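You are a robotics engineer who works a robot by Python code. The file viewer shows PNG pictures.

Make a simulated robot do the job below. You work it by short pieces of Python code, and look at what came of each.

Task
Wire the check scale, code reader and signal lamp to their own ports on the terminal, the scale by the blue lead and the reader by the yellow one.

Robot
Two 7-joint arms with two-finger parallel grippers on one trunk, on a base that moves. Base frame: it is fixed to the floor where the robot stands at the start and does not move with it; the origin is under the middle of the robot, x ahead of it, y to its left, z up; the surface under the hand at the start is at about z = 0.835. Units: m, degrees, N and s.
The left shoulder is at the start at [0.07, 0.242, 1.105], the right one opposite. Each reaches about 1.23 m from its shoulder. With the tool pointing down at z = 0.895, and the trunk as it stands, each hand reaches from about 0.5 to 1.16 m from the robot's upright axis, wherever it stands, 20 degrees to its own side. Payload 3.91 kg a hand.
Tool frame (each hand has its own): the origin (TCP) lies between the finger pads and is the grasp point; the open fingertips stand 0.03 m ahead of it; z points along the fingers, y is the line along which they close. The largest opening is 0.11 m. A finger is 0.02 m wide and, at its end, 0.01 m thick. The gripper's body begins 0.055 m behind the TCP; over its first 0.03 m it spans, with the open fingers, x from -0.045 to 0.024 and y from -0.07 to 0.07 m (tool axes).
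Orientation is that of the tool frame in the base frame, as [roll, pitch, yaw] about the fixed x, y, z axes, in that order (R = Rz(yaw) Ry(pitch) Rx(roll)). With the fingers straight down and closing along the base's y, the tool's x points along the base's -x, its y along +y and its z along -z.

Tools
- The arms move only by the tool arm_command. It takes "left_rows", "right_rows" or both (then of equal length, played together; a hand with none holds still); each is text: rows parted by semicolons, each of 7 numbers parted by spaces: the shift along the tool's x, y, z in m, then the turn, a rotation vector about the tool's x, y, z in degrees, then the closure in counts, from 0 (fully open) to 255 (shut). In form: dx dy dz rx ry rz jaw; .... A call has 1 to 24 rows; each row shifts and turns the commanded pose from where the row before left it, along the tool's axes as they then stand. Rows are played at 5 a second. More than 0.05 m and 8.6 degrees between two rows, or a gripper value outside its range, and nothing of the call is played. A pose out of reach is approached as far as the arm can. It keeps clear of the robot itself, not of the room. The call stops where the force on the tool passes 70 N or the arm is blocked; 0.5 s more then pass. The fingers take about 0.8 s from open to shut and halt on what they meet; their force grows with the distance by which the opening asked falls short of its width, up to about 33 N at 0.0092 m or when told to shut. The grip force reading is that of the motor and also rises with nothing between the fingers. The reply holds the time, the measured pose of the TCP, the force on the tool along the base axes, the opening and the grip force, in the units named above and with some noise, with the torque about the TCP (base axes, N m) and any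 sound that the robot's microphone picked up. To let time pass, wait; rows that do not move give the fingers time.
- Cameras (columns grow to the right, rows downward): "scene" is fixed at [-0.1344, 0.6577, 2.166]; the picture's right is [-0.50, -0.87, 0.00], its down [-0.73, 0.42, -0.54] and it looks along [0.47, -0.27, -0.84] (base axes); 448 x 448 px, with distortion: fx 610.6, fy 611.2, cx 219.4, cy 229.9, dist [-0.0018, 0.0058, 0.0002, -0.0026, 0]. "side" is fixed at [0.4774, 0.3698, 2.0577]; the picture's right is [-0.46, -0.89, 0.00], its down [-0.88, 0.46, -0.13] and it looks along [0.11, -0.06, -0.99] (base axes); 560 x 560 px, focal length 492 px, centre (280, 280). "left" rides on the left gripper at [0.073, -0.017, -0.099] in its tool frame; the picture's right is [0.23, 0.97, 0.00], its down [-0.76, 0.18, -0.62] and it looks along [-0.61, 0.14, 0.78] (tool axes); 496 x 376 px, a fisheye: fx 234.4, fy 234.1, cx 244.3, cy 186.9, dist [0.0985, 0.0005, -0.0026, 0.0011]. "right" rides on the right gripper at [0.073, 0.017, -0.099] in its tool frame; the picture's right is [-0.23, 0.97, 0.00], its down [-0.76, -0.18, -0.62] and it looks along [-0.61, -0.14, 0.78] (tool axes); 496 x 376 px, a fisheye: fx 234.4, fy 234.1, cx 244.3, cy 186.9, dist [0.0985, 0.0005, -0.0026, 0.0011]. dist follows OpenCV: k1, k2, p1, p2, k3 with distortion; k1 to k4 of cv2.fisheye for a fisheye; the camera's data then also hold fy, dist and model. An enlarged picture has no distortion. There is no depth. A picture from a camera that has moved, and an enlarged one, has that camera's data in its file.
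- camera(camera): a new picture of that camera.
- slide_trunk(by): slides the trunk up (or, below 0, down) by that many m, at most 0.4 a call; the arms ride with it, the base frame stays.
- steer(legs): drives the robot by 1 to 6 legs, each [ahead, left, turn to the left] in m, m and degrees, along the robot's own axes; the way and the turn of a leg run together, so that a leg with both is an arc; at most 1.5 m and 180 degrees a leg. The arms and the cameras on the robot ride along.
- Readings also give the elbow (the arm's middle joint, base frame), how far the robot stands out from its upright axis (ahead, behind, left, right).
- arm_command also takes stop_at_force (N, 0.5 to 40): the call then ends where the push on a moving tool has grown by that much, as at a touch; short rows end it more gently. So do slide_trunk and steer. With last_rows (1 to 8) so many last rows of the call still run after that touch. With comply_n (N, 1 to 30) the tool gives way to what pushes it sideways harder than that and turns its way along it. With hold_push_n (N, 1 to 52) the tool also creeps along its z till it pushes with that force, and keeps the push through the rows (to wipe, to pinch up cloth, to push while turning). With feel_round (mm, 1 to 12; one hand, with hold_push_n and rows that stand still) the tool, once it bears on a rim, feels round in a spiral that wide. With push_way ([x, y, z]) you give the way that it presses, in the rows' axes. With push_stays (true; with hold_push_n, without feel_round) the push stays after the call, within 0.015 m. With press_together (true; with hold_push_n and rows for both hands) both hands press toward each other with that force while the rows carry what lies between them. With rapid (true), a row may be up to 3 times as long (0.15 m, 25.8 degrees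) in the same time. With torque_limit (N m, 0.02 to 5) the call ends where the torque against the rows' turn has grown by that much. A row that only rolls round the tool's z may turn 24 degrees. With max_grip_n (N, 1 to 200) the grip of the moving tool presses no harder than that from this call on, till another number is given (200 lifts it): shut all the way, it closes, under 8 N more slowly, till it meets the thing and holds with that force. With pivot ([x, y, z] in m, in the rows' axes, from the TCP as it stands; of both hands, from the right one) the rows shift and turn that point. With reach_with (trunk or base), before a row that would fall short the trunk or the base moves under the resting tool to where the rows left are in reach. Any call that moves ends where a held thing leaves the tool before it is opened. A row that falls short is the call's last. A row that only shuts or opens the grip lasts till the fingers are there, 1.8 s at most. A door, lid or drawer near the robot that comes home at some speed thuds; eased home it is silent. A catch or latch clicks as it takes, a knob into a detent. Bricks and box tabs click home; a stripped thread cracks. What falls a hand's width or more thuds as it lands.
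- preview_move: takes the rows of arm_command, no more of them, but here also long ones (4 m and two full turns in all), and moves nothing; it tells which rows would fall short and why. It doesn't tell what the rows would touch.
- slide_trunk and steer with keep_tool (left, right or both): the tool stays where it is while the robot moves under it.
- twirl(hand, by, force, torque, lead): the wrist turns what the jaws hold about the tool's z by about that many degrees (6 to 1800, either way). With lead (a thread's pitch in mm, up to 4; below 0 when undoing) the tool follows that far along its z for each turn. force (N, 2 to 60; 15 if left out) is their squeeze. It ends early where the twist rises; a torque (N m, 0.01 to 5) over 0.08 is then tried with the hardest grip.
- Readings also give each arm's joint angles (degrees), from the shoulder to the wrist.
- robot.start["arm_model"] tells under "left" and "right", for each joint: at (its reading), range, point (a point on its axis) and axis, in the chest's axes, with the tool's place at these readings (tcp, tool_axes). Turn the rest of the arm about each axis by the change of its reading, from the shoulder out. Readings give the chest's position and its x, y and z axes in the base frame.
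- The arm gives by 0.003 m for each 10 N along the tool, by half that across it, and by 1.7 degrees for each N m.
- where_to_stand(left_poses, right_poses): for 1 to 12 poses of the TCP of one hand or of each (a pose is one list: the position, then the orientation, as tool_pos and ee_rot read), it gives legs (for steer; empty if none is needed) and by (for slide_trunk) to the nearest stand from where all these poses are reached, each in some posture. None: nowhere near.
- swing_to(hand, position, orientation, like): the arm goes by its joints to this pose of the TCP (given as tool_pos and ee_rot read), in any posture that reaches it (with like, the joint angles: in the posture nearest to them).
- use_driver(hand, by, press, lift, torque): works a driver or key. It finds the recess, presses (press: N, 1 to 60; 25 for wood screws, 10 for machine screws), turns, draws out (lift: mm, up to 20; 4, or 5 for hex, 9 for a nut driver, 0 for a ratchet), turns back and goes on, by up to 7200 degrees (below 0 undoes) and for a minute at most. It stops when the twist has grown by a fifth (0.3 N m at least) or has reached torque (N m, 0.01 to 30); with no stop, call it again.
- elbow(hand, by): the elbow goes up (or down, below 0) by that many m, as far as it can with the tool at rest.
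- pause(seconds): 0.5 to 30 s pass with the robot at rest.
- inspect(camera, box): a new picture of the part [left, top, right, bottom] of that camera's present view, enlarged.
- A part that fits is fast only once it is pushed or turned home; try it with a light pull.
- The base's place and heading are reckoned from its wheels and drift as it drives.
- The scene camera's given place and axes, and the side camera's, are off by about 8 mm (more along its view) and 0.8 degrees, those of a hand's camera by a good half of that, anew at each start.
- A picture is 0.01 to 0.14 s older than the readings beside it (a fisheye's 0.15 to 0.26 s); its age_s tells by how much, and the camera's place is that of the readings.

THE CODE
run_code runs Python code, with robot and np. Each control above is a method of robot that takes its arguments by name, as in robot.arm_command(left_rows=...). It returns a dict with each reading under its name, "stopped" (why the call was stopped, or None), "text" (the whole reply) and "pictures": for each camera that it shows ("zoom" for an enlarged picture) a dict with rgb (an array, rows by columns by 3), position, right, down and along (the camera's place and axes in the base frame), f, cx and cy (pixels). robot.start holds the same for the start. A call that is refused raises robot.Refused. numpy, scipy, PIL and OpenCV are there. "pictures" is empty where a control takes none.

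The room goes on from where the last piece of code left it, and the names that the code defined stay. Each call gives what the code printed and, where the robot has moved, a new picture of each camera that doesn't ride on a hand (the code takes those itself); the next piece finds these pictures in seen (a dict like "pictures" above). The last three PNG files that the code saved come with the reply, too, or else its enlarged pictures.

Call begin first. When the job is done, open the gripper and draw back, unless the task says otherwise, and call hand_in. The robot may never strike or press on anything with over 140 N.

Request:
begin()

```text
The code runs in /workdir/runs/start0.
t: 0.0
left_tool_pos: [0.6024, 0.6875, 1.2071]
left_ee_rot: [-179.9, 0.0, 180.0]
left_contact_force: [-0.6, -0.7, 0.2]
left_wrist_torque: [0.01, -0.02, 0.0]
left_finger_gap: 0.11
left_grip_force: 0.1
left_joint angles: [137.5, 81.8, -109.7, 97.1, 99.9, -115.9, 16.4]
left_elbow: [0.1569, 0.7735, 1.1782]
right_tool_pos: [0.6912, 0.1174, 1.1837]
right_ee_rot: [-179.9, 0.1, 179.9]
right_contact_force: [0.2, -0.1, 0.2]
right_wrist_torque: [0.03, 0.02, 0.01]
right_finger_gap: 0.11
right_grip_force: 0.0
right_joint angles: [99.7, 15.3, -71.7, 95.3, -78.5, 109.4, -96.5]
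right_elbow: [0.592, -0.3497, 1.207]
trunk travel left (down, up): [-0.55, 0.39]
robot x, y, heading: [0.0033, 0.0017, 0.0]
stands out: [0.741, 0.27, 0.853, 0.428]
chest position: [0.009, 0.0048, 1.1029]
chest axes: [[1.0, 0.0, -0.0084], [0.0, 1.0, -0.0048], [0.0084, 0.0048, 1.0]]
at 0 s; pictures: scene, side
```

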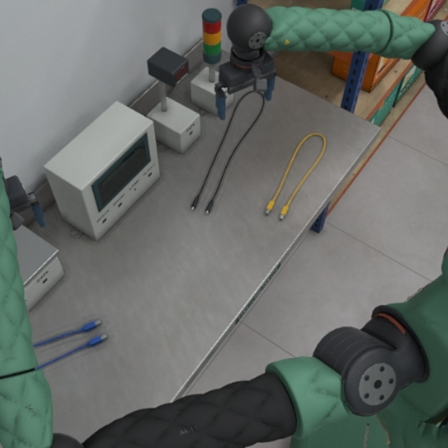

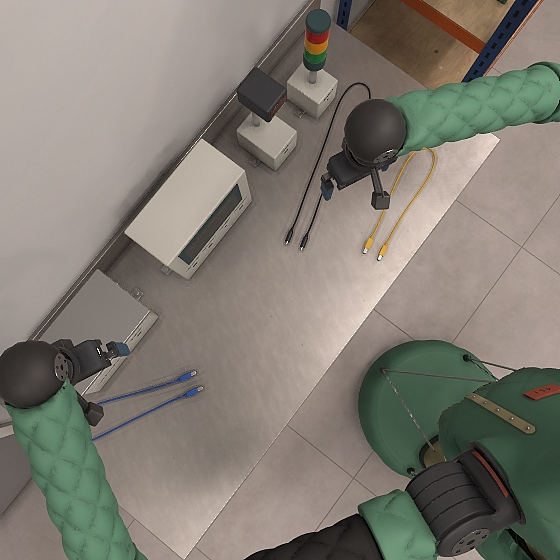

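```python
from PIL import Image
import json
print(robot.start.keys())
for k,v in robot.start.items():
    if k not in ('pictures','text'): print(k, v)
def save(p,name,scale=1):
    im=Image.fromarray(p['rgb'])
    if scale!=1: im=im.resize((int(im.width*scale),int(im.height*scale)),Image.LANCZOS)
    im.save(name)
r=robot.camera(camera='left'); save(r['pictures']['left'],'l.png',2)
print({k:v for k,v in r['pictures']['left'].items() if k!='rgb'})
r=robot.camera(camera='right'); save(r['pictures']['right'],'r.png',2)
r=robot.inspect(camera='scene',box=[20,60,220,260]); save(r['pictures']['zoom'],'z.png')
print({k:v for k,v in r['pictures']['zoom'].items() if k!='rgb'}, r['pictures']['zoom']['rgb'].shape)
```

```text
dict_keys(['stopped', 'text', 't', 'left_tool_pos', 'left_ee_rot', 'left_contact_force', 'left_wrist_torque', 'left_finger_gap', 'left_grip_force', 'left_joint angles', 'left_elbow', 'right_tool_pos', 'right_ee_rot', 'right_contact_force', 'right_wrist_torque', 'right_finger_gap', 'right_grip_force', 'right_joint angles', 'right_elbow', 'trunk travel left (down, up)', 'robot x, y, heading', 'stands out', 'chest position', 'chest axes', 'pictures', 'arm_model'])
stopped None
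t 0.0
left_tool_pos [0.6024, 0.6875, 1.2071]
left_ee_rot [-179.9, 0.0, 180.0]
left_contact_force [-0.6, -0.7, 0.2]
left_wrist_torque [0.01, -0.02, 0.0]
left_finger_gap 0.11
left_grip_force 0.1
left_joint angles [137.5, 81.8, -109.7, 97.1, 99.9, -115.9, 16.4]
left_elbow [0.1569, 0.7735, 1.1782]
right_tool_pos [0.6912, 0.1174, 1.1837]
right_ee_rot [-179.9, 0.1, 179.9]
right_contact_force [0.2, -0.1, 0.2]
right_wrist_torque [0.03, 0.02, 0.01]
right_finger_gap 0.11
right_grip_force 0.0
right_joint angles [99.7, 15.3, -71.7, 95.3, -78.5, 109.4, -96.5]
right_elbow [0.592, -0.3497, 1.207]
trunk travel left (down, up) [-0.55, 0.39]
robot x, y, heading [0.0033, 0.0017, 0.0]
stands out [0.741, 0.27, 0.853, 0.428]
chest position [0.009, 0.0048, 1.1029]
chest axes [[1.0, 0.0, -0.0084], [0.0, 1.0, -0.0048], [0.0084, 0.0048, 1.0]]
arm_model {'left': {'at': [137.49, 81.77, -109.67, 97.06, 99.94, -115.94, 16.37], 'range': [[-66.0, 170.0], [-23.0, 147.0], [-147.0, 147.0], [2.0, 144.0], [-164.0, 164.0], [-115.0, 115.0], [-172.0, 172.0]], 'point': [[0.0607, 0.1506, 0.002], [0.0607, 0.2372, 0.0024], [0.0762, 0.3977, 0.0204], [0.1449, 0.7671, 0.0798], [0.2891, 0.7617, 0.1577], [0.5796, 0.6743, 0.3102], [0.5805, 0.6748, 0.2552]], 'axis': [[0.0, -1.0, -0.0048], [-0.7428, -0.0032, 0.6695], [-0.0958, -0.9892, -0.1111], [0.4764, 0.0524, -0.8777], [-0.8556, 0.2575, -0.449], [-0.2816, -0.9594, -0.0136], [-0.0163, -0.0094, 0.9998]], 'slides': [False, False, False, False, False, False, False], 'tcp': [0.5826, 0.6761, 0.1202], 'tool_axes': [[-0.9999, -0.0001, -0.0163], [-0.0003, 1.0, 0.0094], [0.0163, 0.0094, -0.9998]]}, 'right': {'at': [99.69, 15.27, -71.67, 95.33, -78.52, 109.35, -96.45], 'range': [[-66.0, 170.0], [-23.0, 147.0], [-147.0, 147.0], [2.0, 144.0], [-164.0, 164.0], [-115.0, 115.0], [-172.0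, 172.0]], 'point': [[0.0607, -0.1612, 0.0005], [0.0607, -0.2478, 0.0001], [0.2147, -0.2907, 0.0275], [0.5813, -0.3567, 0.1049], [0.6332, -0.214, 0.1668], [0.6676, 0.1033, 0.2825], [0.6685, 0.1037, 0.2275]], 'axis': [[0.0, -1.0, -0.0048], [0.1767, 0.0047, -0.9843], [0.9495, -0.2641, 0.1692], [-0.2492, -0.3077, 0.9182], [0.1014, 0.9347, 0.3408], [-0.9935, 0.1133, -0.015], [0.016, 0.0082, -0.9998]], 'slides': [False, False, False, False, False, False, False], 'tcp': [0.6707, 0.1048, 0.0925], 'tool_axes': [[-0.9999, 0.0009, -0.016], [0.0008, 1.0, 0.0082], [0.016, 0.0082, -0.9998]]}}
{'position': array([0.5305, 0.6706, 1.3071]), 'right': array([-0.2274,  0.9738, -0.0012]), 'down': array([0.7617, 0.1785, 0.6229]), 'along': array([ 0.6068,  0.1407, -0.7824]), 'f': 234.4, 'cx': 244.3, 'cy': 186.9, 'fy': 234.1, 'dist': array([ 0.0985,  0.0005, -0.0026,  0.0011]), 'model': 'fisheye', 'age_s': 0.199}
{'position': array([-0.1344,  0.6577,  2.166 ]), 'right': array([-0.4995, -0.8663,  0.    ]), 'down': array([-0.7286,  0.42  , -0.541 ]), 'along': array([ 0.4687, -0.2702, -0.841 ]), 'f': 1368.8, 'cx': 446.1, 'cy': 380.5, 'age_s': 0.04} (448, 448, 3)
at 0 s; pictures: l.png, r.png, z.png
```

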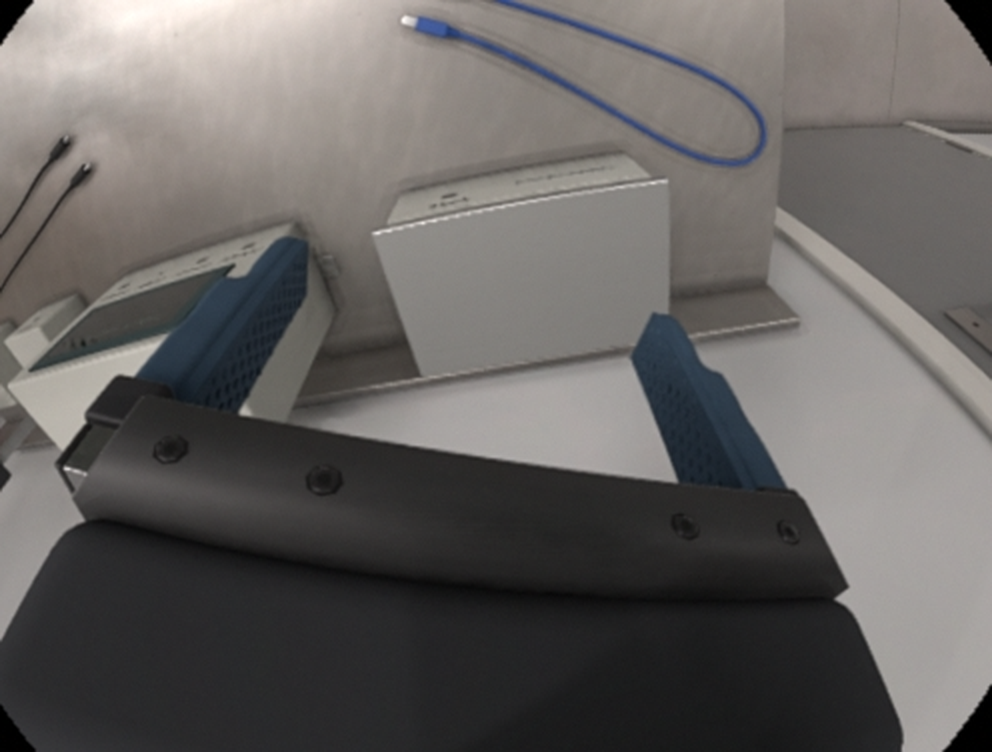

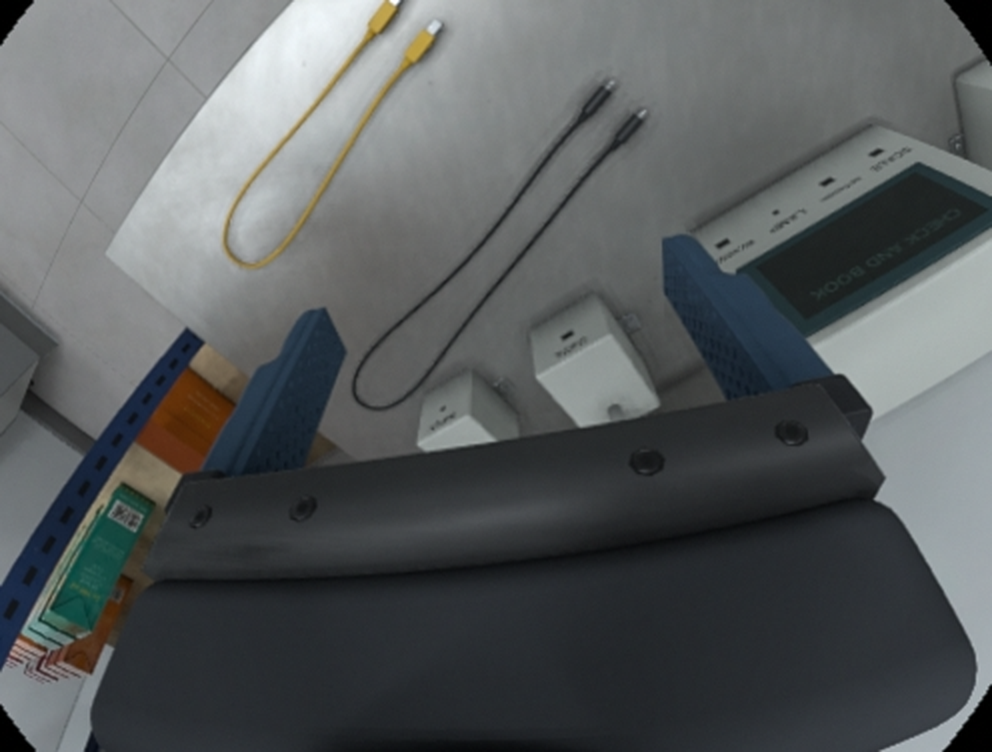

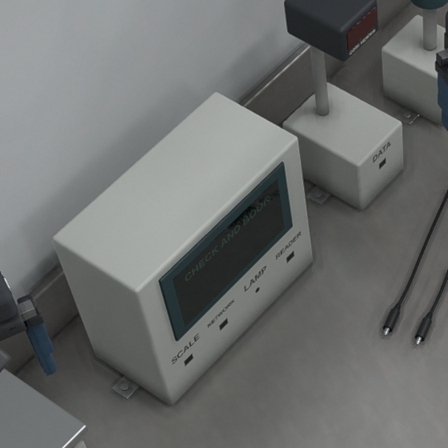

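```python
def zoom(cam,box,name=None,scale=1):
    r=robot.inspect(camera=cam,box=[int(b) for b in box]); p=r['pictures']['zoom']
    if name: save(p,name,scale)
    return p
def montage(ps,name,cols=2,scale=1):
    ims=[p['rgb'] if isinstance(p,dict) else p for p in ps]
    h=max(i.shape[0] for i in ims); w=max(i.shape[1] for i in ims)
    rows=(len(ims)+cols-1)//cols
    M=np.zeros((rows*h,cols*w,3),np.uint8)
    for k,i in enumerate(ims):
        M[(k//cols)*h:(k//cols)*h+i.shape[0],(k%cols)*w:(k%cols)*w+i.shape[1]]=i
    save({'rgb':M},name,scale)
a=zoom('scene',[85,165,160,240]); b=zoom('scene',[150,85,225,160]); c=zoom('scene',[0,245,75,320]); d=zoom('scene',[50,295,125,370])
montage([a,b,c,d],'m1.png')
e=zoom('side',[140,340,233,433]); f=zoom('side',[260,190,353,283]); g=zoom('side',[330,190,423,283]); h=zoom('side',[70,280,190,400])
montage([e,f,g,h],'m2.png')
print(e['rgb'].shape)
```

```text
(560, 560, 3)
at 0 s; pictures: m1.png, m2.png
```

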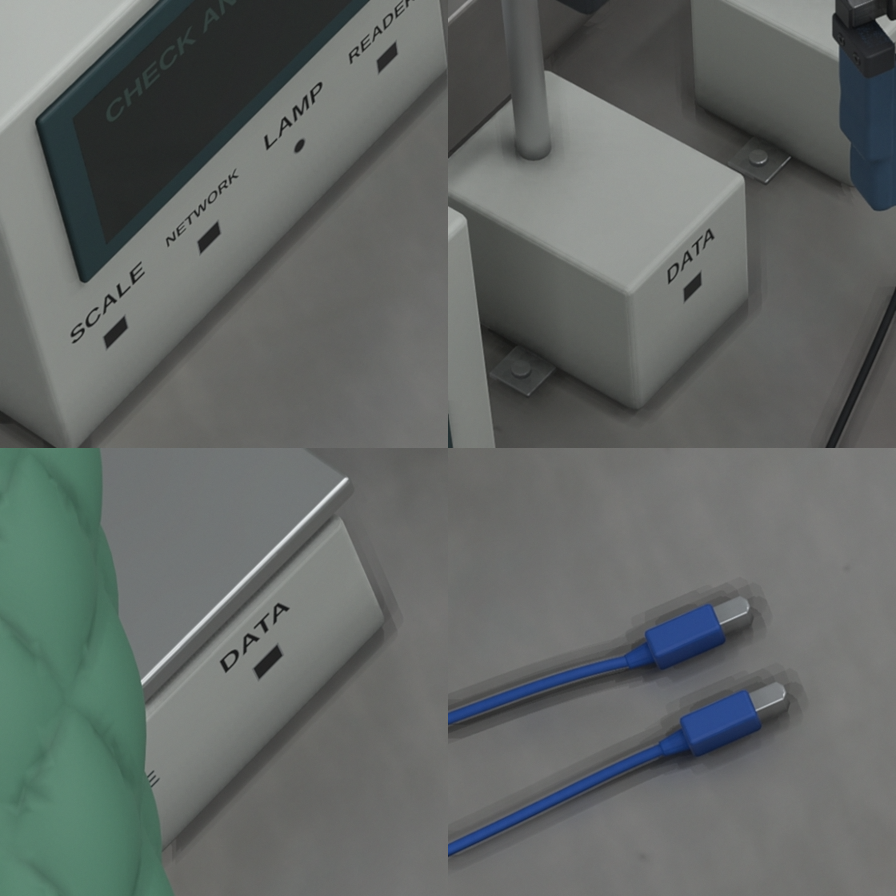

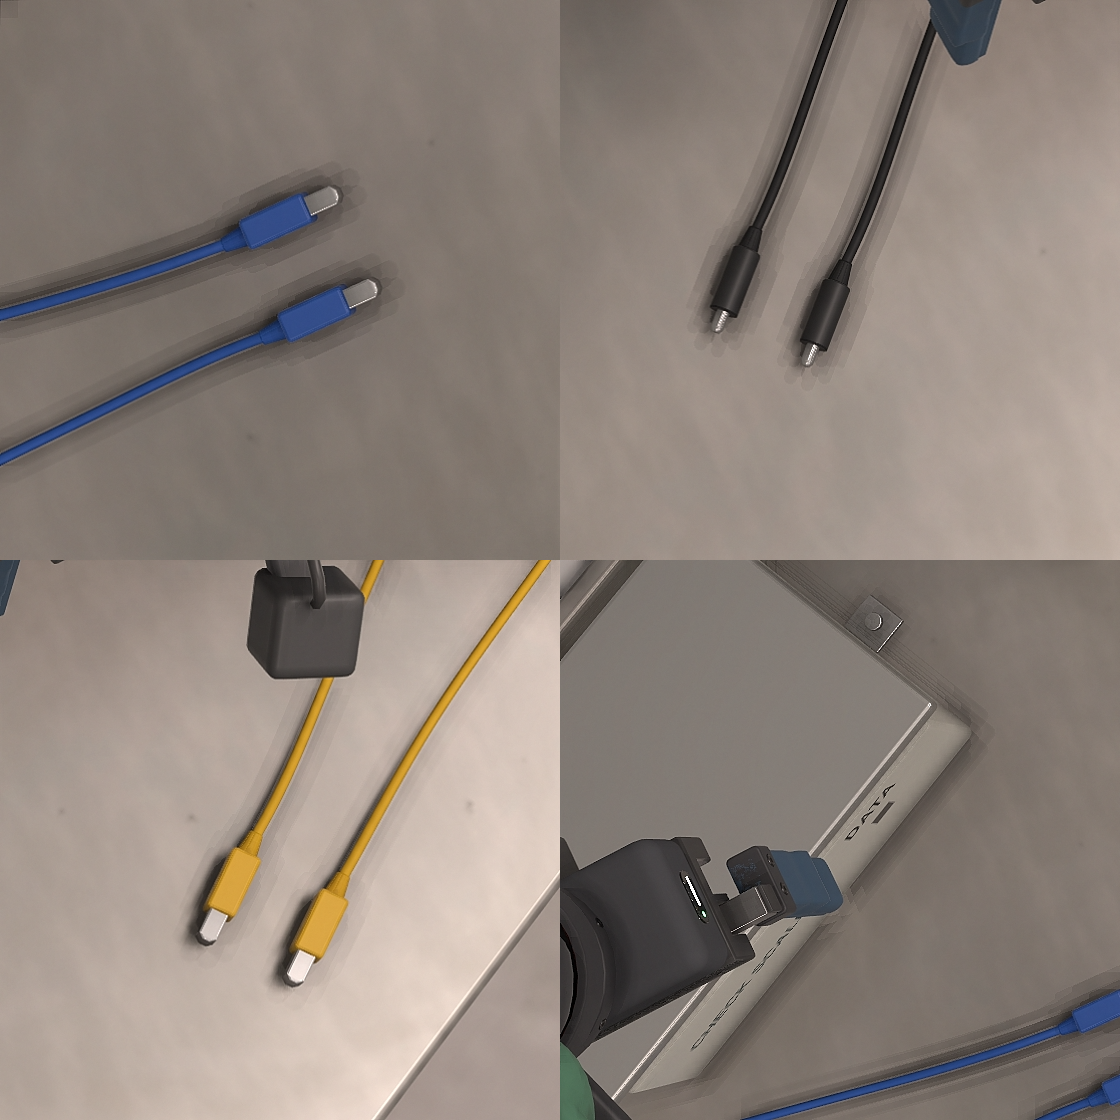

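```python
import cv2
from scipy.spatial.transform import Rotation as Rot
np.set_printoptions(precision=4,suppress=True,linewidth=150)
def ray(p,uv):
    u,v=uv
    fx=p['f']; fy=p.get('fy',fx)
    x=(u-p['cx'])/fx; y=(v-p['cy'])/fy
    if 'dist' in p and p.get('dist') is not None:
        K=np.eye(3); pts=np.array([[[x,y]]],float)
        if p.get('model')=='fisheye':
            x,y=cv2.fisheye.undistortPoints(pts,K,np.array(p['dist'],float))[0,0]
        else:
            x,y=cv2.undistortPoints(pts,K,np.array(p['dist'],float))[0,0]
    d=x*np.array(p['right'])+y*np.array(p['down'])+np.array(p['along'])
    return np.array(p['position'],float),d/np.linalg.norm(d)
def onz(p,uv,z):
    o,d=ray(p,uv); return o+d*(z-o[2])/d[2]
def tri(obs):
    A=np.zeros((3,3)); b=np.zeros(3); rs=[ray(p,uv) for p,uv in obs]
    for o,d in rs:
        M=np.eye(3)-np.outer(d,d); A+=M; b+=M@o
    X=np.linalg.solve(A,b)
    return X,[float(np.linalg.norm(np.cross(X-o,d))) for o,d in rs]
def proj(p,X):
    X=np.array(X,float)-p['position']
    c=np.array([X@p['right'],X@p['down'],X@p['along']])
    fx=p['f']; fy=p.get('fy',fx)
    x,y=c[0]/c[2],c[1]/c[2]
    if p.get('model')=='fisheye':
        r=np.hypot(c[0],c[1]); th=np.arctan2(r,c[2]); k=p['dist']
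        td=th*(1+k[0]*th**2+k[1]*th**4+k[2]*th**6+k[3]*th**8)
        x,y=c[0]/r*td,c[1]/r*td
    return np.array([fx*x+p['cx'],fy*y+p['cy']])
SC=robot.start['pictures']['scene']; SD=robot.start['pictures']['side']
print({k:v for k,v in SC.items() if k!='rgb'})
print('table edge',onz(SD,(187,558),.835),onz(SD,(499,139),.835),onz(SC,(378,127),.835),onz(SC,(172,402),.835))
print('blue tips',tri([(e,(338,194)),(d,(748-448,607-448))]),tri([(e,(378,288)),(d,(785-448,693-448))]))
for n,p,uvs in [('blue',e,[(338,194),(275,221),(378,288),(314,313)]),('black',f,[(718-560,330),(735-560,283),(808-560,365),(827-560,315)]),('yellow',g,[(207,938-560),(232,882-560),(294,979-560),(322,922-560)])]:
    print(n,[onz(p,uv,.84) for uv in uvs])
print('term bottom',onz(SC,(96,240),.835),onz(SC,(160,178),.835), onz(SD,(188,279),.835),onz(SD,(252,200),.835))
print('reader bottom',onz(b,(637-448,409),.835),onz(b,(748-448,308),.835))
print('scale bottom',onz(c,(385,622-448),.835),onz(h,(972-560,738-560),.835),onz(h,(700-560,1080-560),.835))
print('scale port',tri([(c,(268,662-448)),(h,(882-560,812-560))]))
```

```text
{'position': array([-0.1344,  0.6577,  2.166 ]), 'right': array([-0.4995, -0.8663,  0.    ]), 'down': array([-0.7286,  0.42  , -0.541 ]), 'along': array([ 0.4687, -0.2702, -0.841 ]), 'f': 610.6, 'cx': 219.4, 'cy': 229.9, 'fy': 611.2, 'dist': array([-0.0018,  0.0058,  0.0002, -0.0026,  0.    ]), 'model': 'radial', 'age_s': 0.04}
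table edge [0.1393 0.7921 0.835 ] [ 0.6817 -0.381   0.835 ] [ 0.6849 -0.3482  0.835 ] [0.2707 0.5438 0.835 ]
blue tips (array([0.5165, 0.5925, 0.8408]), [0.011046586856174207, 0.011046586856173988]) (array([0.4756, 0.5947, 0.842 ]), [0.01117642249679266, 0.011176422496792671])
blue [array([0.5119, 0.5825, 0.84  ]), array([0.5141, 0.6098, 0.84  ]), array([0.471 , 0.5848, 0.84  ]), array([0.4741, 0.612 , 0.84  ])]
black [array([0.6897, 0.2408, 0.84  ]), array([0.7041, 0.2251, 0.84  ]), array([0.659 , 0.2144, 0.84  ]), array([0.6742, 0.1974, 0.84  ])]
yellow [array([0.5804, 0.0763, 0.84  ]), array([0.5964, 0.0555, 0.84  ]), array([0.5484, 0.0525, 0.84  ]), array([0.5641, 0.0304, 0.84  ])]
term bottom [0.7386 0.5192 0.835 ] [0.835  0.2866 0.835 ] [0.7276 0.4991 0.835 ] [0.8346 0.2636 0.835 ]
reader bottom [0.882  0.1943 0.835 ] [0.9108 0.1185 0.835 ]
scale bottom [0.686  0.6266 0.835 ] [0.674  0.6078 0.835 ] [0.5794 0.8112 0.835 ]
scale port (array([0.6589, 0.6659, 0.8794]), [0.010273881667842748, 0.010273881667842977])
at 0 s; pictures: none, as the robot has not moved
```

```python
ST=dict(robot.start)
JAW={'left':0,'right':0}
def upd(r):
    for k,v in r.items():
        if k not in('pictures',): ST[k]=v
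    return r
def pose(h,r=None):
    r=r or ST
    return np.array(r[h+'_tool_pos'],float),Rot.from_euler('xyz',r[h+'_ee_rot'],degrees=True).as_matrix()
def RT(heading,tilt,roll=0):
    # fingers point down, leaning by tilt toward heading; camera on the back side
    R0=np.array([[-1,0,0],[0,1,0],[0,0,-1.]])
    return Rot.from_euler('z',heading,degrees=True).as_matrix()@Rot.from_euler('x',roll,degrees=True).as_matrix()@Rot.from_euler('y',-tilt,degrees=True).as_matrix()@R0
def eul(R): return [float(x) for x in Rot.from_matrix(R).as_euler('xyz',degrees=True)]
def P6(p,R): return [float(x) for x in p]+eul(R)
HD=24.8
def hv(hd): return np.array([np.cos(np.radians(hd)),np.sin(np.radians(hd)),0])
nA=hv(HD); nL=hv(HD+90); UP=np.array([0,0,1.])
def T(a,l,z): return a*nA+l*nL+z*UP
def toT(p): return np.array([p@nA,p@nL,p[2]])
def mkrows(p0,R0,p1,R1,jaw,step=0.04,astep=7,nmin=1):
    rv=Rot.from_matrix(R0.T@R1).as_rotvec()
    n=int(max(nmin,np.ceil(np.linalg.norm(p1-p0)/step),np.ceil(np.degrees(np.linalg.norm(rv))/astep)))
    rows=[];R=R0
    for i in range(n):
        dd=R.T@(p1-p0)/n
        rows.append(list(dd)+list(np.degrees(rv)/n)+[jaw])
        R=R@Rot.from_rotvec(rv/n).as_matrix()
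    return rows
def fmt(rows): return '; '.join(' '.join(['%.5f'%x for x in r[:3]]+['%.3f'%x for x in r[3:6]]+['%d'%r[6]]) for r in rows)
print(RT(0,30))
tests={'scale':('left',T(.84,.33,.90),RT(HD,32)),'tS':('left',T(.84,.11,.90),RT(HD,32)),'blue':('left',np.array([.514,.62,.87]),RT(-95,32)),
'tLr':('right',T(.84,-.01,.90),RT(HD,32)),'reader':('right',T(.85,-.235,.90),RT(HD,32)),'lamp':('right',T(.85,-.37,.90),RT(HD,32)),
'yel':('right',np.array([.57,.02,.87]),RT(127,32)),'blk':('right',np.array([.68,.19,.87]),RT(132,32))}
for k,(h,p,R) in tests.items():
    r=robot.where_to_stand(**{h+'_poses':[P6(p,R)]})
    print(k,r['text'])
    p0,R0=pose(h)
    r=robot.preview_move(**{h+'_rows':fmt(mkrows(p0,R0,p,R,0,0.05,8))})
    print('   ',r['text'])
```

```text
[[-0.866  0.     0.5  ]
 [ 0.     1.     0.   ]
 [-0.5    0.    -0.866]]
scale legs: []
by: 0.0
    every row is in reach
tS legs: []
by: 0.0
    every row is in reach
blue legs: []
by: 0.0
    every row is in reach
tLr legs: []
by: 0.0
    every row is in reach
reader legs: []
by: 0.0
    every row is in reach
lamp legs: []
by: 0.0
    every row is in reach
yel legs: []
by: 0.0
    right hand would fall short: row 11, 12, 13, 14, 15, 16, 17 (row 11: joint 7 at its end (1 is at the shoulder); short by 0.009 m and 3.0 degrees; another posture of the arm reaches the last pose; with reach_with the robot looks for a place from which the rows are in reach)
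blk legs: []
by: 0.0
    right hand would fall short: row 10, 11, 12, 13, 14, 15, 16, 17 (row 10: joint 7 at its end (1 is at the shoulder); short by 0.004 m and 1.0 degrees; another posture of the arm reaches the last pose; with reach_with the robot looks for a place from which the rows are in reach)
at 0 s; pictures: scene, side
```

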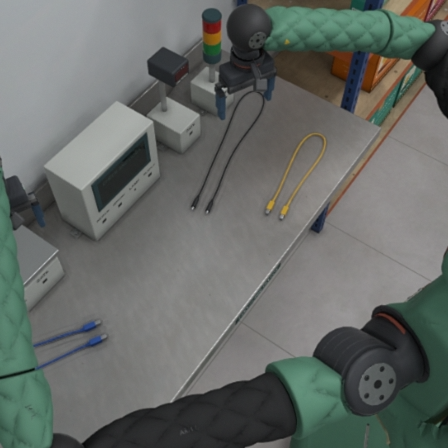

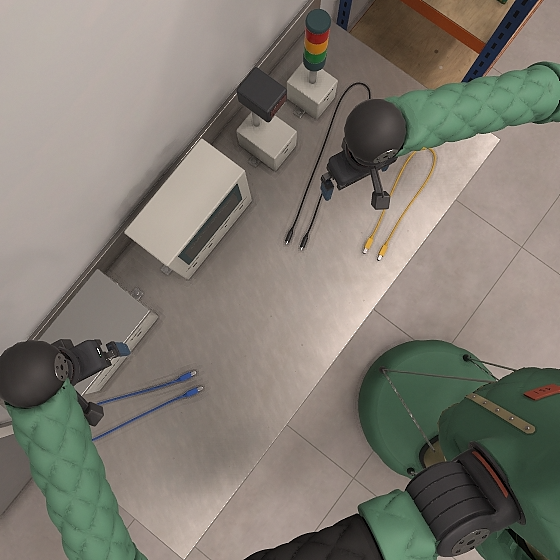

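```python
from scipy.optimize import least_squares
AM=robot.start['arm_model']
def fk_chest(h,q):
    m=AM[h]; R=np.eye(3); t=np.zeros(3); pts=[]
    for i in range(7):
        ax=np.array(m['axis'][i]); ax/=np.linalg.norm(ax); pt=np.array(m['point'][i])
        pts.append(R@pt+t)
        Ri=Rot.from_rotvec(ax*np.radians(q[i]-m['at'][i])).as_matrix()
        t=t+R@(pt-Ri@pt); R=R@Ri
    return R@np.array(m['tcp'])+t, R@np.array(m['tool_axes']).T, np.array(pts)
def chest(r=None):
    r=r or ST
    return np.array(r['chest position']),np.array(r['chest axes']).T
def fk(h,q,ch=None):
    c,C=ch or chest()
    p,R,pts=fk_chest(h,q)
    return c+C@p,C@R,c+pts@C.T
for h in('left','right'):
    p,R,pts=fk(h,ST[h+'_joint angles']); print(p,ST[h+'_tool_pos'],eul(R)); print(pts)
def ik(h,p,R,q0,ch=None,w=0.002):
    rg=np.array(AM[h]['range']); mid=rg.mean(1); half=(rg[:,1]-rg[:,0])/2
    def f(q):
        pp,RR,_=fk(h,q,ch)
        return np.r_[(pp-p)*10,Rot.from_matrix(RR@R.T).as_rotvec()*2,w*10*((q-mid)/half)**3]
    s=least_squares(f,np.clip(q0,rg[:,0]+1,rg[:,1]-1),bounds=(rg[:,0],rg[:,1]),x_scale=50,max_nfev=60)
    return s.x,np.linalg.norm(s.fun[:6])
def chs(hd,dz): 
    Rz=Rot.from_euler('z',hd,degrees=True).as_matrix()
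    return (Rz@np.array([0.009,0.0048,1.1029])+UP*dz,Rz)
for hd,dz in [(0,0.15),(24.8,0.0),(24.8,0.15),(24.8,0.25)]:
    print('---',hd,dz)
    for k,(h,p,R) in tests.items():
        q0=np.array(ST[h+'_joint angles'],float)
        q,er=ik(h,p,R,q0,chs(hd,dz)); el=fk(h,q,chs(hd,dz))[2][3]
        print(k,h,q.round(0),round(er,3),el.round(2))
```

```text
[0.5926 0.6815 1.2146] [0.6024, 0.6875, 1.2071] [179.71399863966084, 0.47984051429558927, -179.9541961578985]
[[0.0697 0.1554 1.1037]
 [0.0697 0.242  1.1037]
 [0.0853 0.4026 1.1207]
 [0.1544 0.7723 1.1776]
 [0.2993 0.7673 1.2543]
 [0.5911 0.6806 1.4046]
 [0.5915 0.6808 1.3496]]
[0.6808 0.1095 1.1892] [0.6912, 0.1174, 1.1837] [179.8693803466466, 0.4043376445134397, 179.9455108393604]
[[ 0.0697 -0.1564  1.1037]
 [ 0.0697 -0.243   1.1037]
 [ 0.2239 -0.2858  1.13  ]
 [ 0.5911 -0.3517  1.2047]
 [ 0.6437 -0.2087  1.2654]
 [ 0.6794  0.1091  1.3792]
 [ 0.6798  0.1092  1.3242]]
--- 0 0.15
scale left [ 19.  91. -43. 115.  49. -52.  67.] 0.0 [0.1  0.78 1.25]
tS left [ 60.  70. -78. 116.  42. -72.  79.] 0.0 [0.26 0.74 1.16]
blue left [ 34.  93. -62. 105. 122. -63. -99.] 0.0 [0.09 0.78 1.27]
tLr right [  83.   -3. -104.   82. -126.   63. -108.] 0.0 [ 0.6  -0.18  1.18]
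reader right [  84.   15. -104.   86. -123.   55. -120.] 0.0 [ 0.6  -0.35  1.2 ]
lamp right [  84.   24. -103.   85. -118.   51. -131.] 0.0 [ 0.58 -0.43  1.2 ]
yel right [ 112.   16. -147.  122. -128.    3. -172.] 0.643 [ 0.57 -0.37  1.42]
blk right [ 110.   -4. -147.   91. -164.  -33. -125.] 0.34 [ 0.58 -0.18  1.41]
--- 24.8 0.0
scale left [ 77.  58. -79. 107.  59. -72.  52.] 0.0 [0.06 0.78 1.05]
tS left [ 86.  39. -90. 106.  56. -77.  71.] 0.0 [0.23 0.72 1.08]
blue left [ 76.  62. -80.  98. 115. -86. -85.] 0.0 [0.03 0.78 1.05]
tLr right [  96.   28. -103.  102. -119.   72.  -99.] 0.0 [ 0.71 -0.19  1.15]
reader right [  91.   50.  -97.  107. -119.   69. -116.] 0.0 [ 0.67 -0.39  1.11]
lamp right [  88.   60.  -92.  105. -116.   65. -129.] 0.0 [ 0.63 -0.48  1.09]
yel right [ 127.   55. -147.  143. -117.   31. -172.] 0.974 [ 0.6  -0.47  1.28]
blk right [ 124.   34. -147.  123. -116.    9. -172.] 1.005 [ 0.64 -0.29  1.34]
--- 24.8 0.15
scale left [ 71.  56. -86. 104.  50. -61.  57.] 0.001 [0.07 0.77 1.15]
tS left [ 69.  38. -84. 102.  43. -74.  70.] 0.0 [0.22 0.7  1.1 ]
blue left [ 61.  58. -76.  94. 108. -80. -91.] 0.0 [0.03 0.77 1.12]
tLr right [  85.   27. -105.   99. -130.   68.  -96.] 0.0 [ 0.7  -0.18  1.2 ]
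reader right [  79.   48.  -97.  103. -131.   62. -113.] 0.0 [ 0.67 -0.37  1.18]
lamp right [  76.   58.  -93.  101. -127.   56. -125.] 0.0 [ 0.63 -0.46  1.18]
yel right [ 108.   54. -147.  134. -133.   24. -172.] 0.745 [ 0.64 -0.44  1.33]
blk right [ 110.   32. -147.  115. -126.    6. -172.] 0.798 [ 0.69 -0.25  1.38]
--- 24.8 0.25
scale left [ 51.  52. -69.  98.  41. -61.  52.] 0.0 [0.06 0.74 1.14]
tS left [ 56.  35. -77.  97.  34. -71.  66.] 0.0 [0.2  0.67 1.11]
blue left [ 53.  55. -73.  88. 103. -77. -95.] 0.0 [0.04 0.75 1.16]
tLr right [  77.   26. -106.   94. -137.   64.  -95.] 0.0 [ 0.69 -0.17  1.24]
reader right [  71.   46.  -97.   98. -137.   57. -111.] 0.0 [ 0.66 -0.36  1.22]
lamp right [  69.   56.  -94.   96. -133.   50. -122.] 0.0 [ 0.63 -0.44  1.23]
yel right [  98.   51. -147.  126. -141.   16. -172.] 0.585 [ 0.66 -0.41  1.37]
blk right [ 100.   30. -147.  108. -131.    3. -172.] 0.69 [ 0.7  -0.22  1.41]
at 0 s; pictures: none, as the robot has not moved
```

```python
for hd,dz in [(0,0.15),(12,0.15),(24.8,0.15),(24.8,0.3)]:
    print('---',hd,dz)
    for k,(h,p,R) in tests.items():
        if h=='left': continue
        q0=np.array([85,27,-100,99,55,-68,60.])
        q,er=ik(h,p,R,q0,chs(hd,dz)); el=fk(h,q,chs(hd,dz))[2][3]
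        print(k,h,q.round(0),round(er,3),el.round(2))
```

```text
--- 0 0.15
tLr right [ 71.  -2. -89.  82.  43. -73.  63.] 0.0 [ 0.58 -0.19  1.08]
reader right [ 69.  16. -83.  86.  47. -68.  49.] 0.0 [ 0.57 -0.35  1.07]
lamp right [ 67.  24. -77.  85.  50. -65.  37.] 0.0 [ 0.54 -0.43  1.06]
yel right [ 62.  37. -83. 114.  92. -70. -56.] 0.0 [ 0.48 -0.54  1.05]
blk right [ 67.  15. -84.  88.  97. -74. -64.] 0.0 [ 0.56 -0.35  1.05]
--- 12 0.15
tLr right [ 72.  13. -89.  90.  43. -75.  69.] 0.0 [ 0.64 -0.2   1.09]
reader right [ 67.  31. -80.  95.  46. -70.  54.] 0.0 [ 0.61 -0.37  1.08]
lamp right [ 64.  40. -74.  93.  50. -65.  43.] 0.0 [ 0.58 -0.45  1.07]
yel right [ 56.  51. -77. 121.  90. -68. -52.] 0.0 [ 0.51 -0.55  1.06]
blk right [ 64.  30. -81.  97.  95. -72. -60.] 0.0 [ 0.6  -0.36  1.05]
--- 24.8 0.15
tLr right [ 72.  28. -88.  99.  43. -77.  75.] 0.0 [ 0.69 -0.2   1.1 ]
reader right [ 64.  48. -77. 103.  45. -70.  59.] 0.0 [ 0.65 -0.38  1.09]
lamp right [ 59.  57. -70. 101.  49. -64.  48.] 0.0 [ 0.61 -0.47  1.1 ]
yel right [ 45.  66. -67. 127.  89. -64. -51.] 0.0 [ 0.54 -0.55  1.09]
blk right [ 60.  46. -75. 105.  94. -69. -56.] 0.0 [ 0.64 -0.37  1.06]
--- 24.8 0.3
tLr right [ 54.  25. -78.  90.  28. -73.  68.] 0.0 [ 0.62 -0.19  1.11]
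reader right [ 47.  42. -68.  95.  33. -64.  55.] 0.0 [ 0.6  -0.36  1.13]
lamp right [ 46.  52. -66.  93.  40. -56.  47.] 0.0 [ 0.58 -0.44  1.16]
yel right [ 31.  60. -64. 117.  81. -59. -59.] 0.0 [ 0.51 -0.53  1.15]
blk right [ 47.  41. -72.  95.  87. -66. -64.] 0.0 [ 0.6  -0.35  1.12]
at 0 s; pictures: none, as the robot has not moved
```

```python
def show(r,h=None):
    hs=[h] if h else ['left','right']
    for h in hs:
        p,R=pose(h,r)
        print(h,'T',toT(p),'rot',r[h+'_ee_rot'],'F',r[h+'_contact_force'],'M',r[h+'_wrist_torque'],'gap',r[h+'_finger_gap'],r[h+'_grip_force'],'q',r[h+'_joint angles'])
    if r.get('stopped'): print('STOPPED',r['stopped'])
r=upd(robot.slide_trunk(by=0.15)); print(r['text'])
p=T(0.62,-0.18,1.28); R=RT(HD,20)
q,er=ik('right',p,R,np.array([70,16,-83,86,47,-68,49.])); print(q,er)
r=upd(robot.swing_to(hand='right',position=[float(x) for x in p],orientation=eul(R),like=[float(x) for x in q])); print(r['text'])
```

```text
t: 2.4
left_tool_pos: [0.6035, 0.6877, 1.3566]
left_ee_rot: [-179.8, -0.1, 180.0]
left_contact_force: [0.0, 0.4, 0.0]
left_wrist_torque: [-0.03, -0.01, 0.0]
left_finger_gap: 0.11
left_grip_force: 0.0
left_joint angles: [137.6, 81.8, -109.8, 97.1, 100.0, -116.0, 16.4]
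left_elbow: [0.153, 0.7741, 1.3258]
right_tool_pos: [0.6927, 0.1163, 1.3317]
right_ee_rot: [-179.8, 0.0, 179.9]
right_contact_force: [0.3, -0.8, 0.0]
right_wrist_torque: [0.0, -0.01, 0.01]
right_finger_gap: 0.11
right_grip_force: 0.1
right_joint angles: [99.7, 15.3, -71.7, 95.4, -78.4, 109.4, -96.4]
right_elbow: [0.5918, -0.352, 1.354]
trunk travel left (down, up): [-0.7, 0.24]
robot x, y, heading: [0.0033, 0.0017, 0.0]
stands out: [0.741, 0.27, 0.854, 0.428]
chest position: [0.0091, 0.0052, 1.254]
chest axes: [[1.0, 0.0, -0.0087], [0.0, 1.0, -0.0049], [0.0087, 0.0049, 1.0]]
[114.3979  24.0641 -92.7792 113.7882  95.0665 -79.2465  66.0121] 4.545400843995298e-05
t: 8.9
left_tool_pos: [0.6034, 0.6872, 1.3562]
left_ee_rot: [-179.8, -0.1, 180.0]
left_contact_force: [-0.7, 0.1, 0.5]
left_wrist_torque: [0.01, 0.0, -0.01]
left_finger_gap: 0.11
left_grip_force: 0.1
left_joint angles: [137.6, 81.8, -109.9, 97.1, 100.0, -115.9, 16.3]
left_elbow: [0.1548, 0.7738, 1.3293]
right_tool_pos: [0.6386, 0.0974, 1.2795]
right_ee_rot: [-179.9, 20.1, -155.1]
right_contact_force: [0.6, -0.6, -0.3]
right_wrist_torque: [0.02, 0.02, -0.01]
right_finger_gap: 0.11
right_grip_force: 0.1
right_joint angles: [113.3, 24.8, -90.6, 115.2, 94.3, -80.9, 66.9]
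right_elbow: [0.535, -0.4367, 1.4568]
trunk travel left (down, up): [-0.7, 0.24]
robot x, y, heading: [0.0033, 0.0017, 0.0]
stands out: [0.683, 0.27, 0.853, 0.501]
chest position: [0.0091, 0.0053, 1.2547]
chest axes: [[1.0, 0.0, -0.0079], [0.0, 1.0, -0.0043], [0.0079, 0.0043, 1.0]]
at 9 s; pictures: scene, side
```

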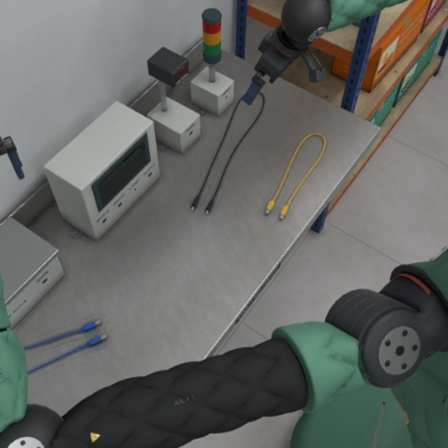

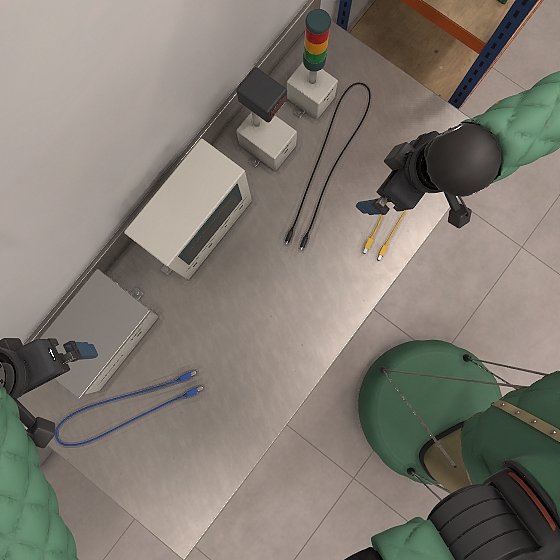

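```python
def play(h,rows,**kw):
    r=None
    for i in range(0,len(rows),24):
        r=upd(robot.arm_command(**{h+'_rows':fmt(rows[i:i+24])},**kw))
        if r.get('stopped'): break
    return r
def go(h,p,R=None,step=0.03,astep=6,check=True,fine=0,**kw):
    p0,R0=pose(h)
    if R is None: R=R0
    p=np.array(p,float)
    rows=mkrows(p0,R0,p,R,JAW[h],step,astep)
    if check and (np.linalg.norm(p-p0)>0.05 or len(rows)>3):
        pr=mkrows(p0,R0,p,R,JAW[h],0.045,8) 
        if len(pr)>24: pr=mkrows(p0,R0,p,R,JAW[h],1,100,24)
        t=robot.preview_move(**{h+'_rows':fmt(pr)})['text']
        if 'every row is in reach' not in t: raise RuntimeError(t)
    r=play(h,rows,**kw)
    if r.get('stopped'): print('STOPPED',r['stopped']); return r
    for i in range(fine):
        p0,R0=pose(h)
        if np.linalg.norm(p-p0)<0.0004 and Rot.from_matrix(R0.T@R).magnitude()<0.004: break
        r=play(h,mkrows(p0,R0,p,R,JAW[h])+[[0]*6+[JAW[h]]],**kw)
    return r
def cam(h,name=None,scale=2):
    r=robot.camera(camera=h); p=r['pictures'][h]
    if name: save(p,name,scale)
    return p
r=go('left',T(0.70,0.25,1.15),RT(HD,32)); show(r,'left')
r=go('left',T(0.72,0.25,0.98),RT(HD,32)); show(r,'left')
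r=go('right',T(0.70,-0.2,1.15),RT(HD,32)); show(r,'right')
r=go('right',T(0.72,-0.2,0.98),RT(HD,32)); show(r,'right')
print(r['text'])
pl=cam('left','l.png'); pr=cam('right','r.png')
print(robot.camera(camera='left')['text'])
```

```text
left T [0.6971 0.2511 1.1521] rot [179.9, 32.0, -155.3] F [0.4, -0.5, -0.5] M [-0.01, -0.01, 0.0] gap 0.11 0.0 q [125.3, 97.5, -113.0, 139.5, 66.5, -88.2, 65.7]
left T [0.7208 0.2501 0.9811] rot [179.9, 32.0, -155.3] F [-0.3, 0.1, 1.3] M [0.01, 0.01, 0.0] gap 0.11 0.1 q [112.7, 95.4, -127.1, 135.6, 46.6, -70.4, 74.4]
right T [ 0.7012 -0.2007  1.1512] rot [-180.0, 31.5, -155.0] F [-0.3, 0.5, -0.5] M [0.0, 0.01, 0.0] gap 0.11 0.0 q [104.2, 24.0, -98.4, 113.5, 70.7, -69.6, 70.4]
right T [ 0.7193 -0.201   0.981 ] rot [179.7, 32.3, -155.6] F [0.0, 0.4, 0.0] M [0.0, 0.01, -0.01] gap 0.11 0.0 q [93.4, 21.5, -106.1, 110.1, 55.0, -63.2, 76.0]
t: 17.1
left_tool_pos: [0.5513, 0.5285, 0.9809]
left_ee_rot: [179.9, 32.0, -155.3]
left_contact_force: [-1.2, 0.9, 0.0]
left_wrist_torque: [0.0, -0.02, -0.01]
left_finger_gap: 0.11
left_grip_force: 0.0
left_joint angles: [110.5, 95.3, -124.7, 135.7, 46.8, -70.3, 74.4]
left_elbow: [0.0603, 0.7815, 1.233]
right_tool_pos: [0.7373, 0.1193, 0.981]
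right_ee_rot: [179.7, 32.3, -155.6]
right_contact_force: [0.0, 0.4, 0.0]
right_wrist_torque: [0.0, 0.01, -0.01]
right_finger_gap: 0.11
right_grip_force: 0.0
right_joint angles: [93.4, 21.5, -106.1, 110.1, 55.0, -63.2, 76.0]
right_elbow: [0.5879, -0.4098, 1.278]
right joints allow a turn about the tool's z of: [160.0, -280.0]
trunk travel left (down, up): [-0.7, 0.24]
robot x, y, heading: [0.0033, 0.0017, 0.0]
stands out: [0.786, 0.27, 0.875, 0.484]
chest position: [0.0105, 0.0045, 1.2565]
chest axes: [[1.0, -0.0001, -0.0078], [0.0, 1.0, -0.0037], [0.0078, 0.0037, 1.0]]
taken
at 17 s; pictures: scene, side, l.png, r.png
```

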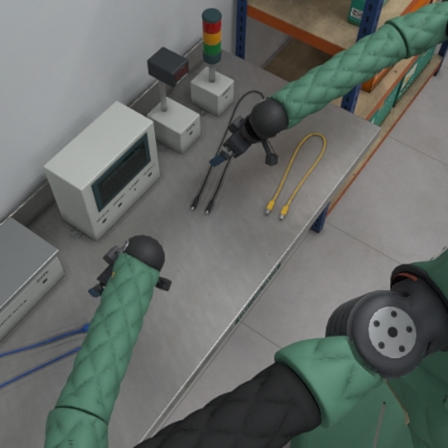

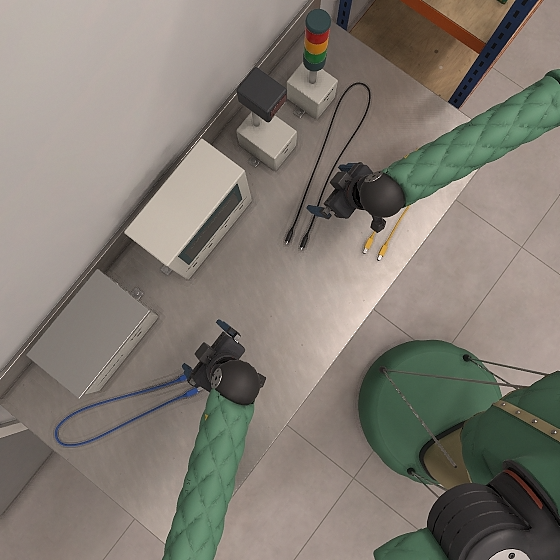

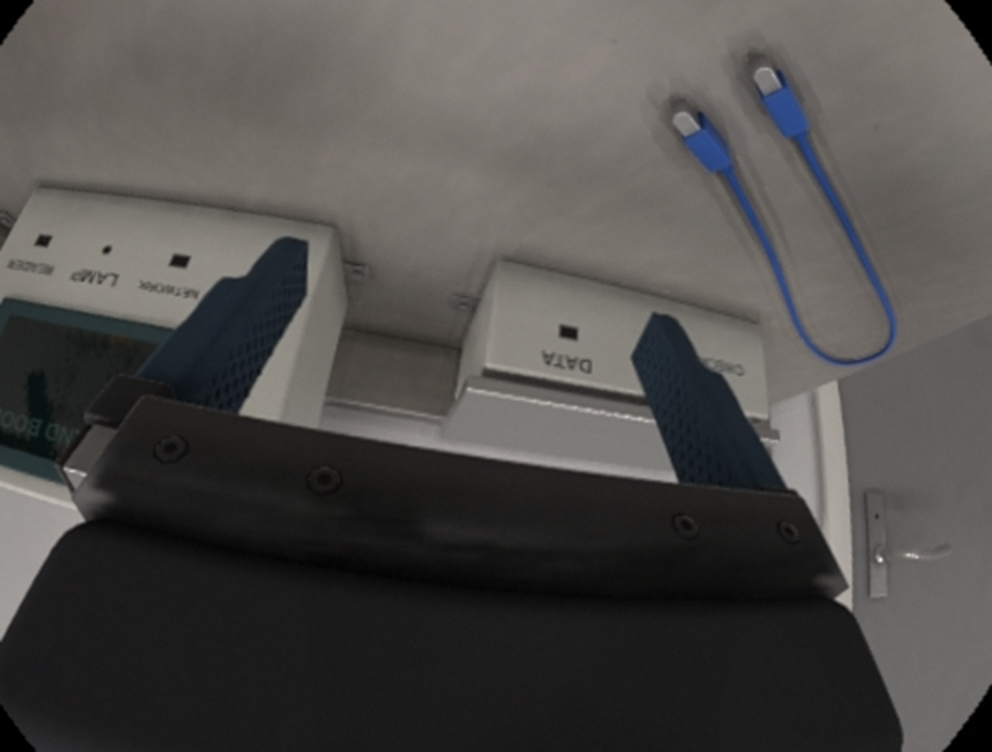

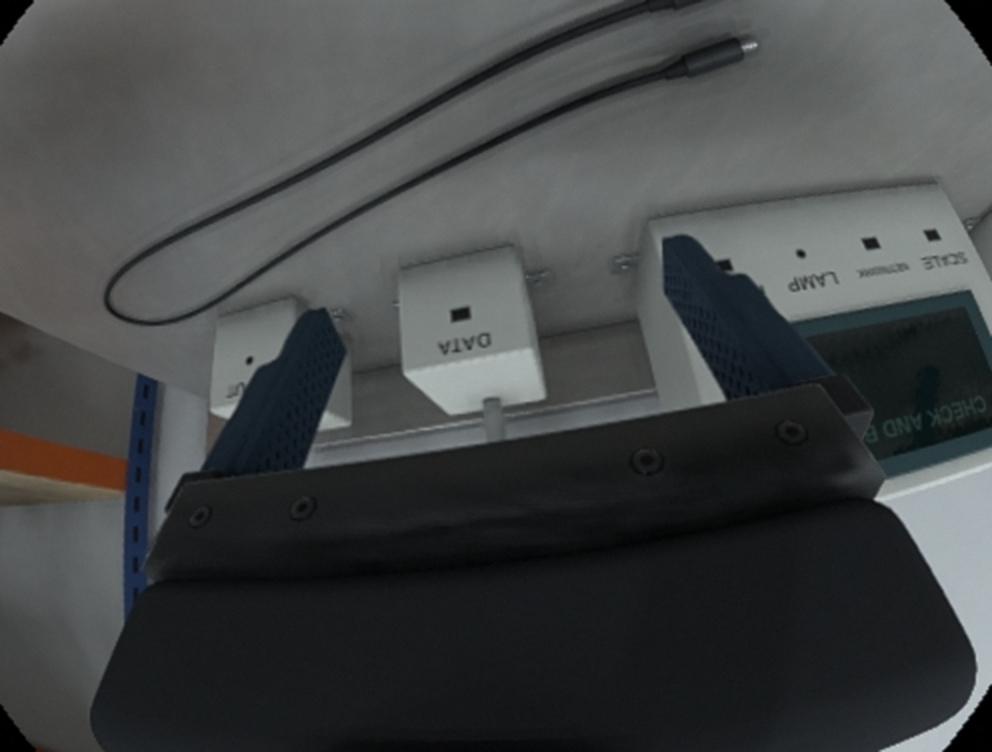

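```python
def zc(h,uv,half=32,name=None):
    W,H=(496,376) if h in('left','right') else ((448,448) if h=='scene' else (560,560))
    u=min(max(uv[0],half),W-half); v=min(max(uv[1],half),H-half)
    u=int(round(u)); v=int(round(v))
    return zoom(h,[u-half,v-half,u+half,v+half],name)
z1=zc('left',(350,68)); z2=zc('left',(388,48)); z3=zc('left',(284,168)); z4=zc('left',(90,130))
print({k:v for k,v in z1.items() if k!='rgb'},z1['rgb'].shape)
montage([z1,z2,z3,z4],'m1.png',scale=1.3)
z5=zc('right',(230,158)); z6=zc('right',(124,180)); z7=zc('right',(365,28)); z8=zc('right',(452,120))
montage([z5,z6,z7,z8],'m2.png',scale=1.3)
print(pl['position'],pl['along'])
```

```text
{'position': array([0.4523, 0.4665, 1.0272]), 'right': array([-0.5823,  0.8042, -0.1192]), 'down': array([0.214 , 0.2931, 0.9318]), 'along': array([ 0.7843,  0.5171, -0.3427]), 'f': 1250.8, 'cx': -410.8, 'cy': 987.3, 'age_s': 0.188} (496, 496, 3)
[0.4523 0.4665 1.0272] [ 0.7843  0.5171 -0.3427]
at 17 s; pictures: m1.png, m2.png
```

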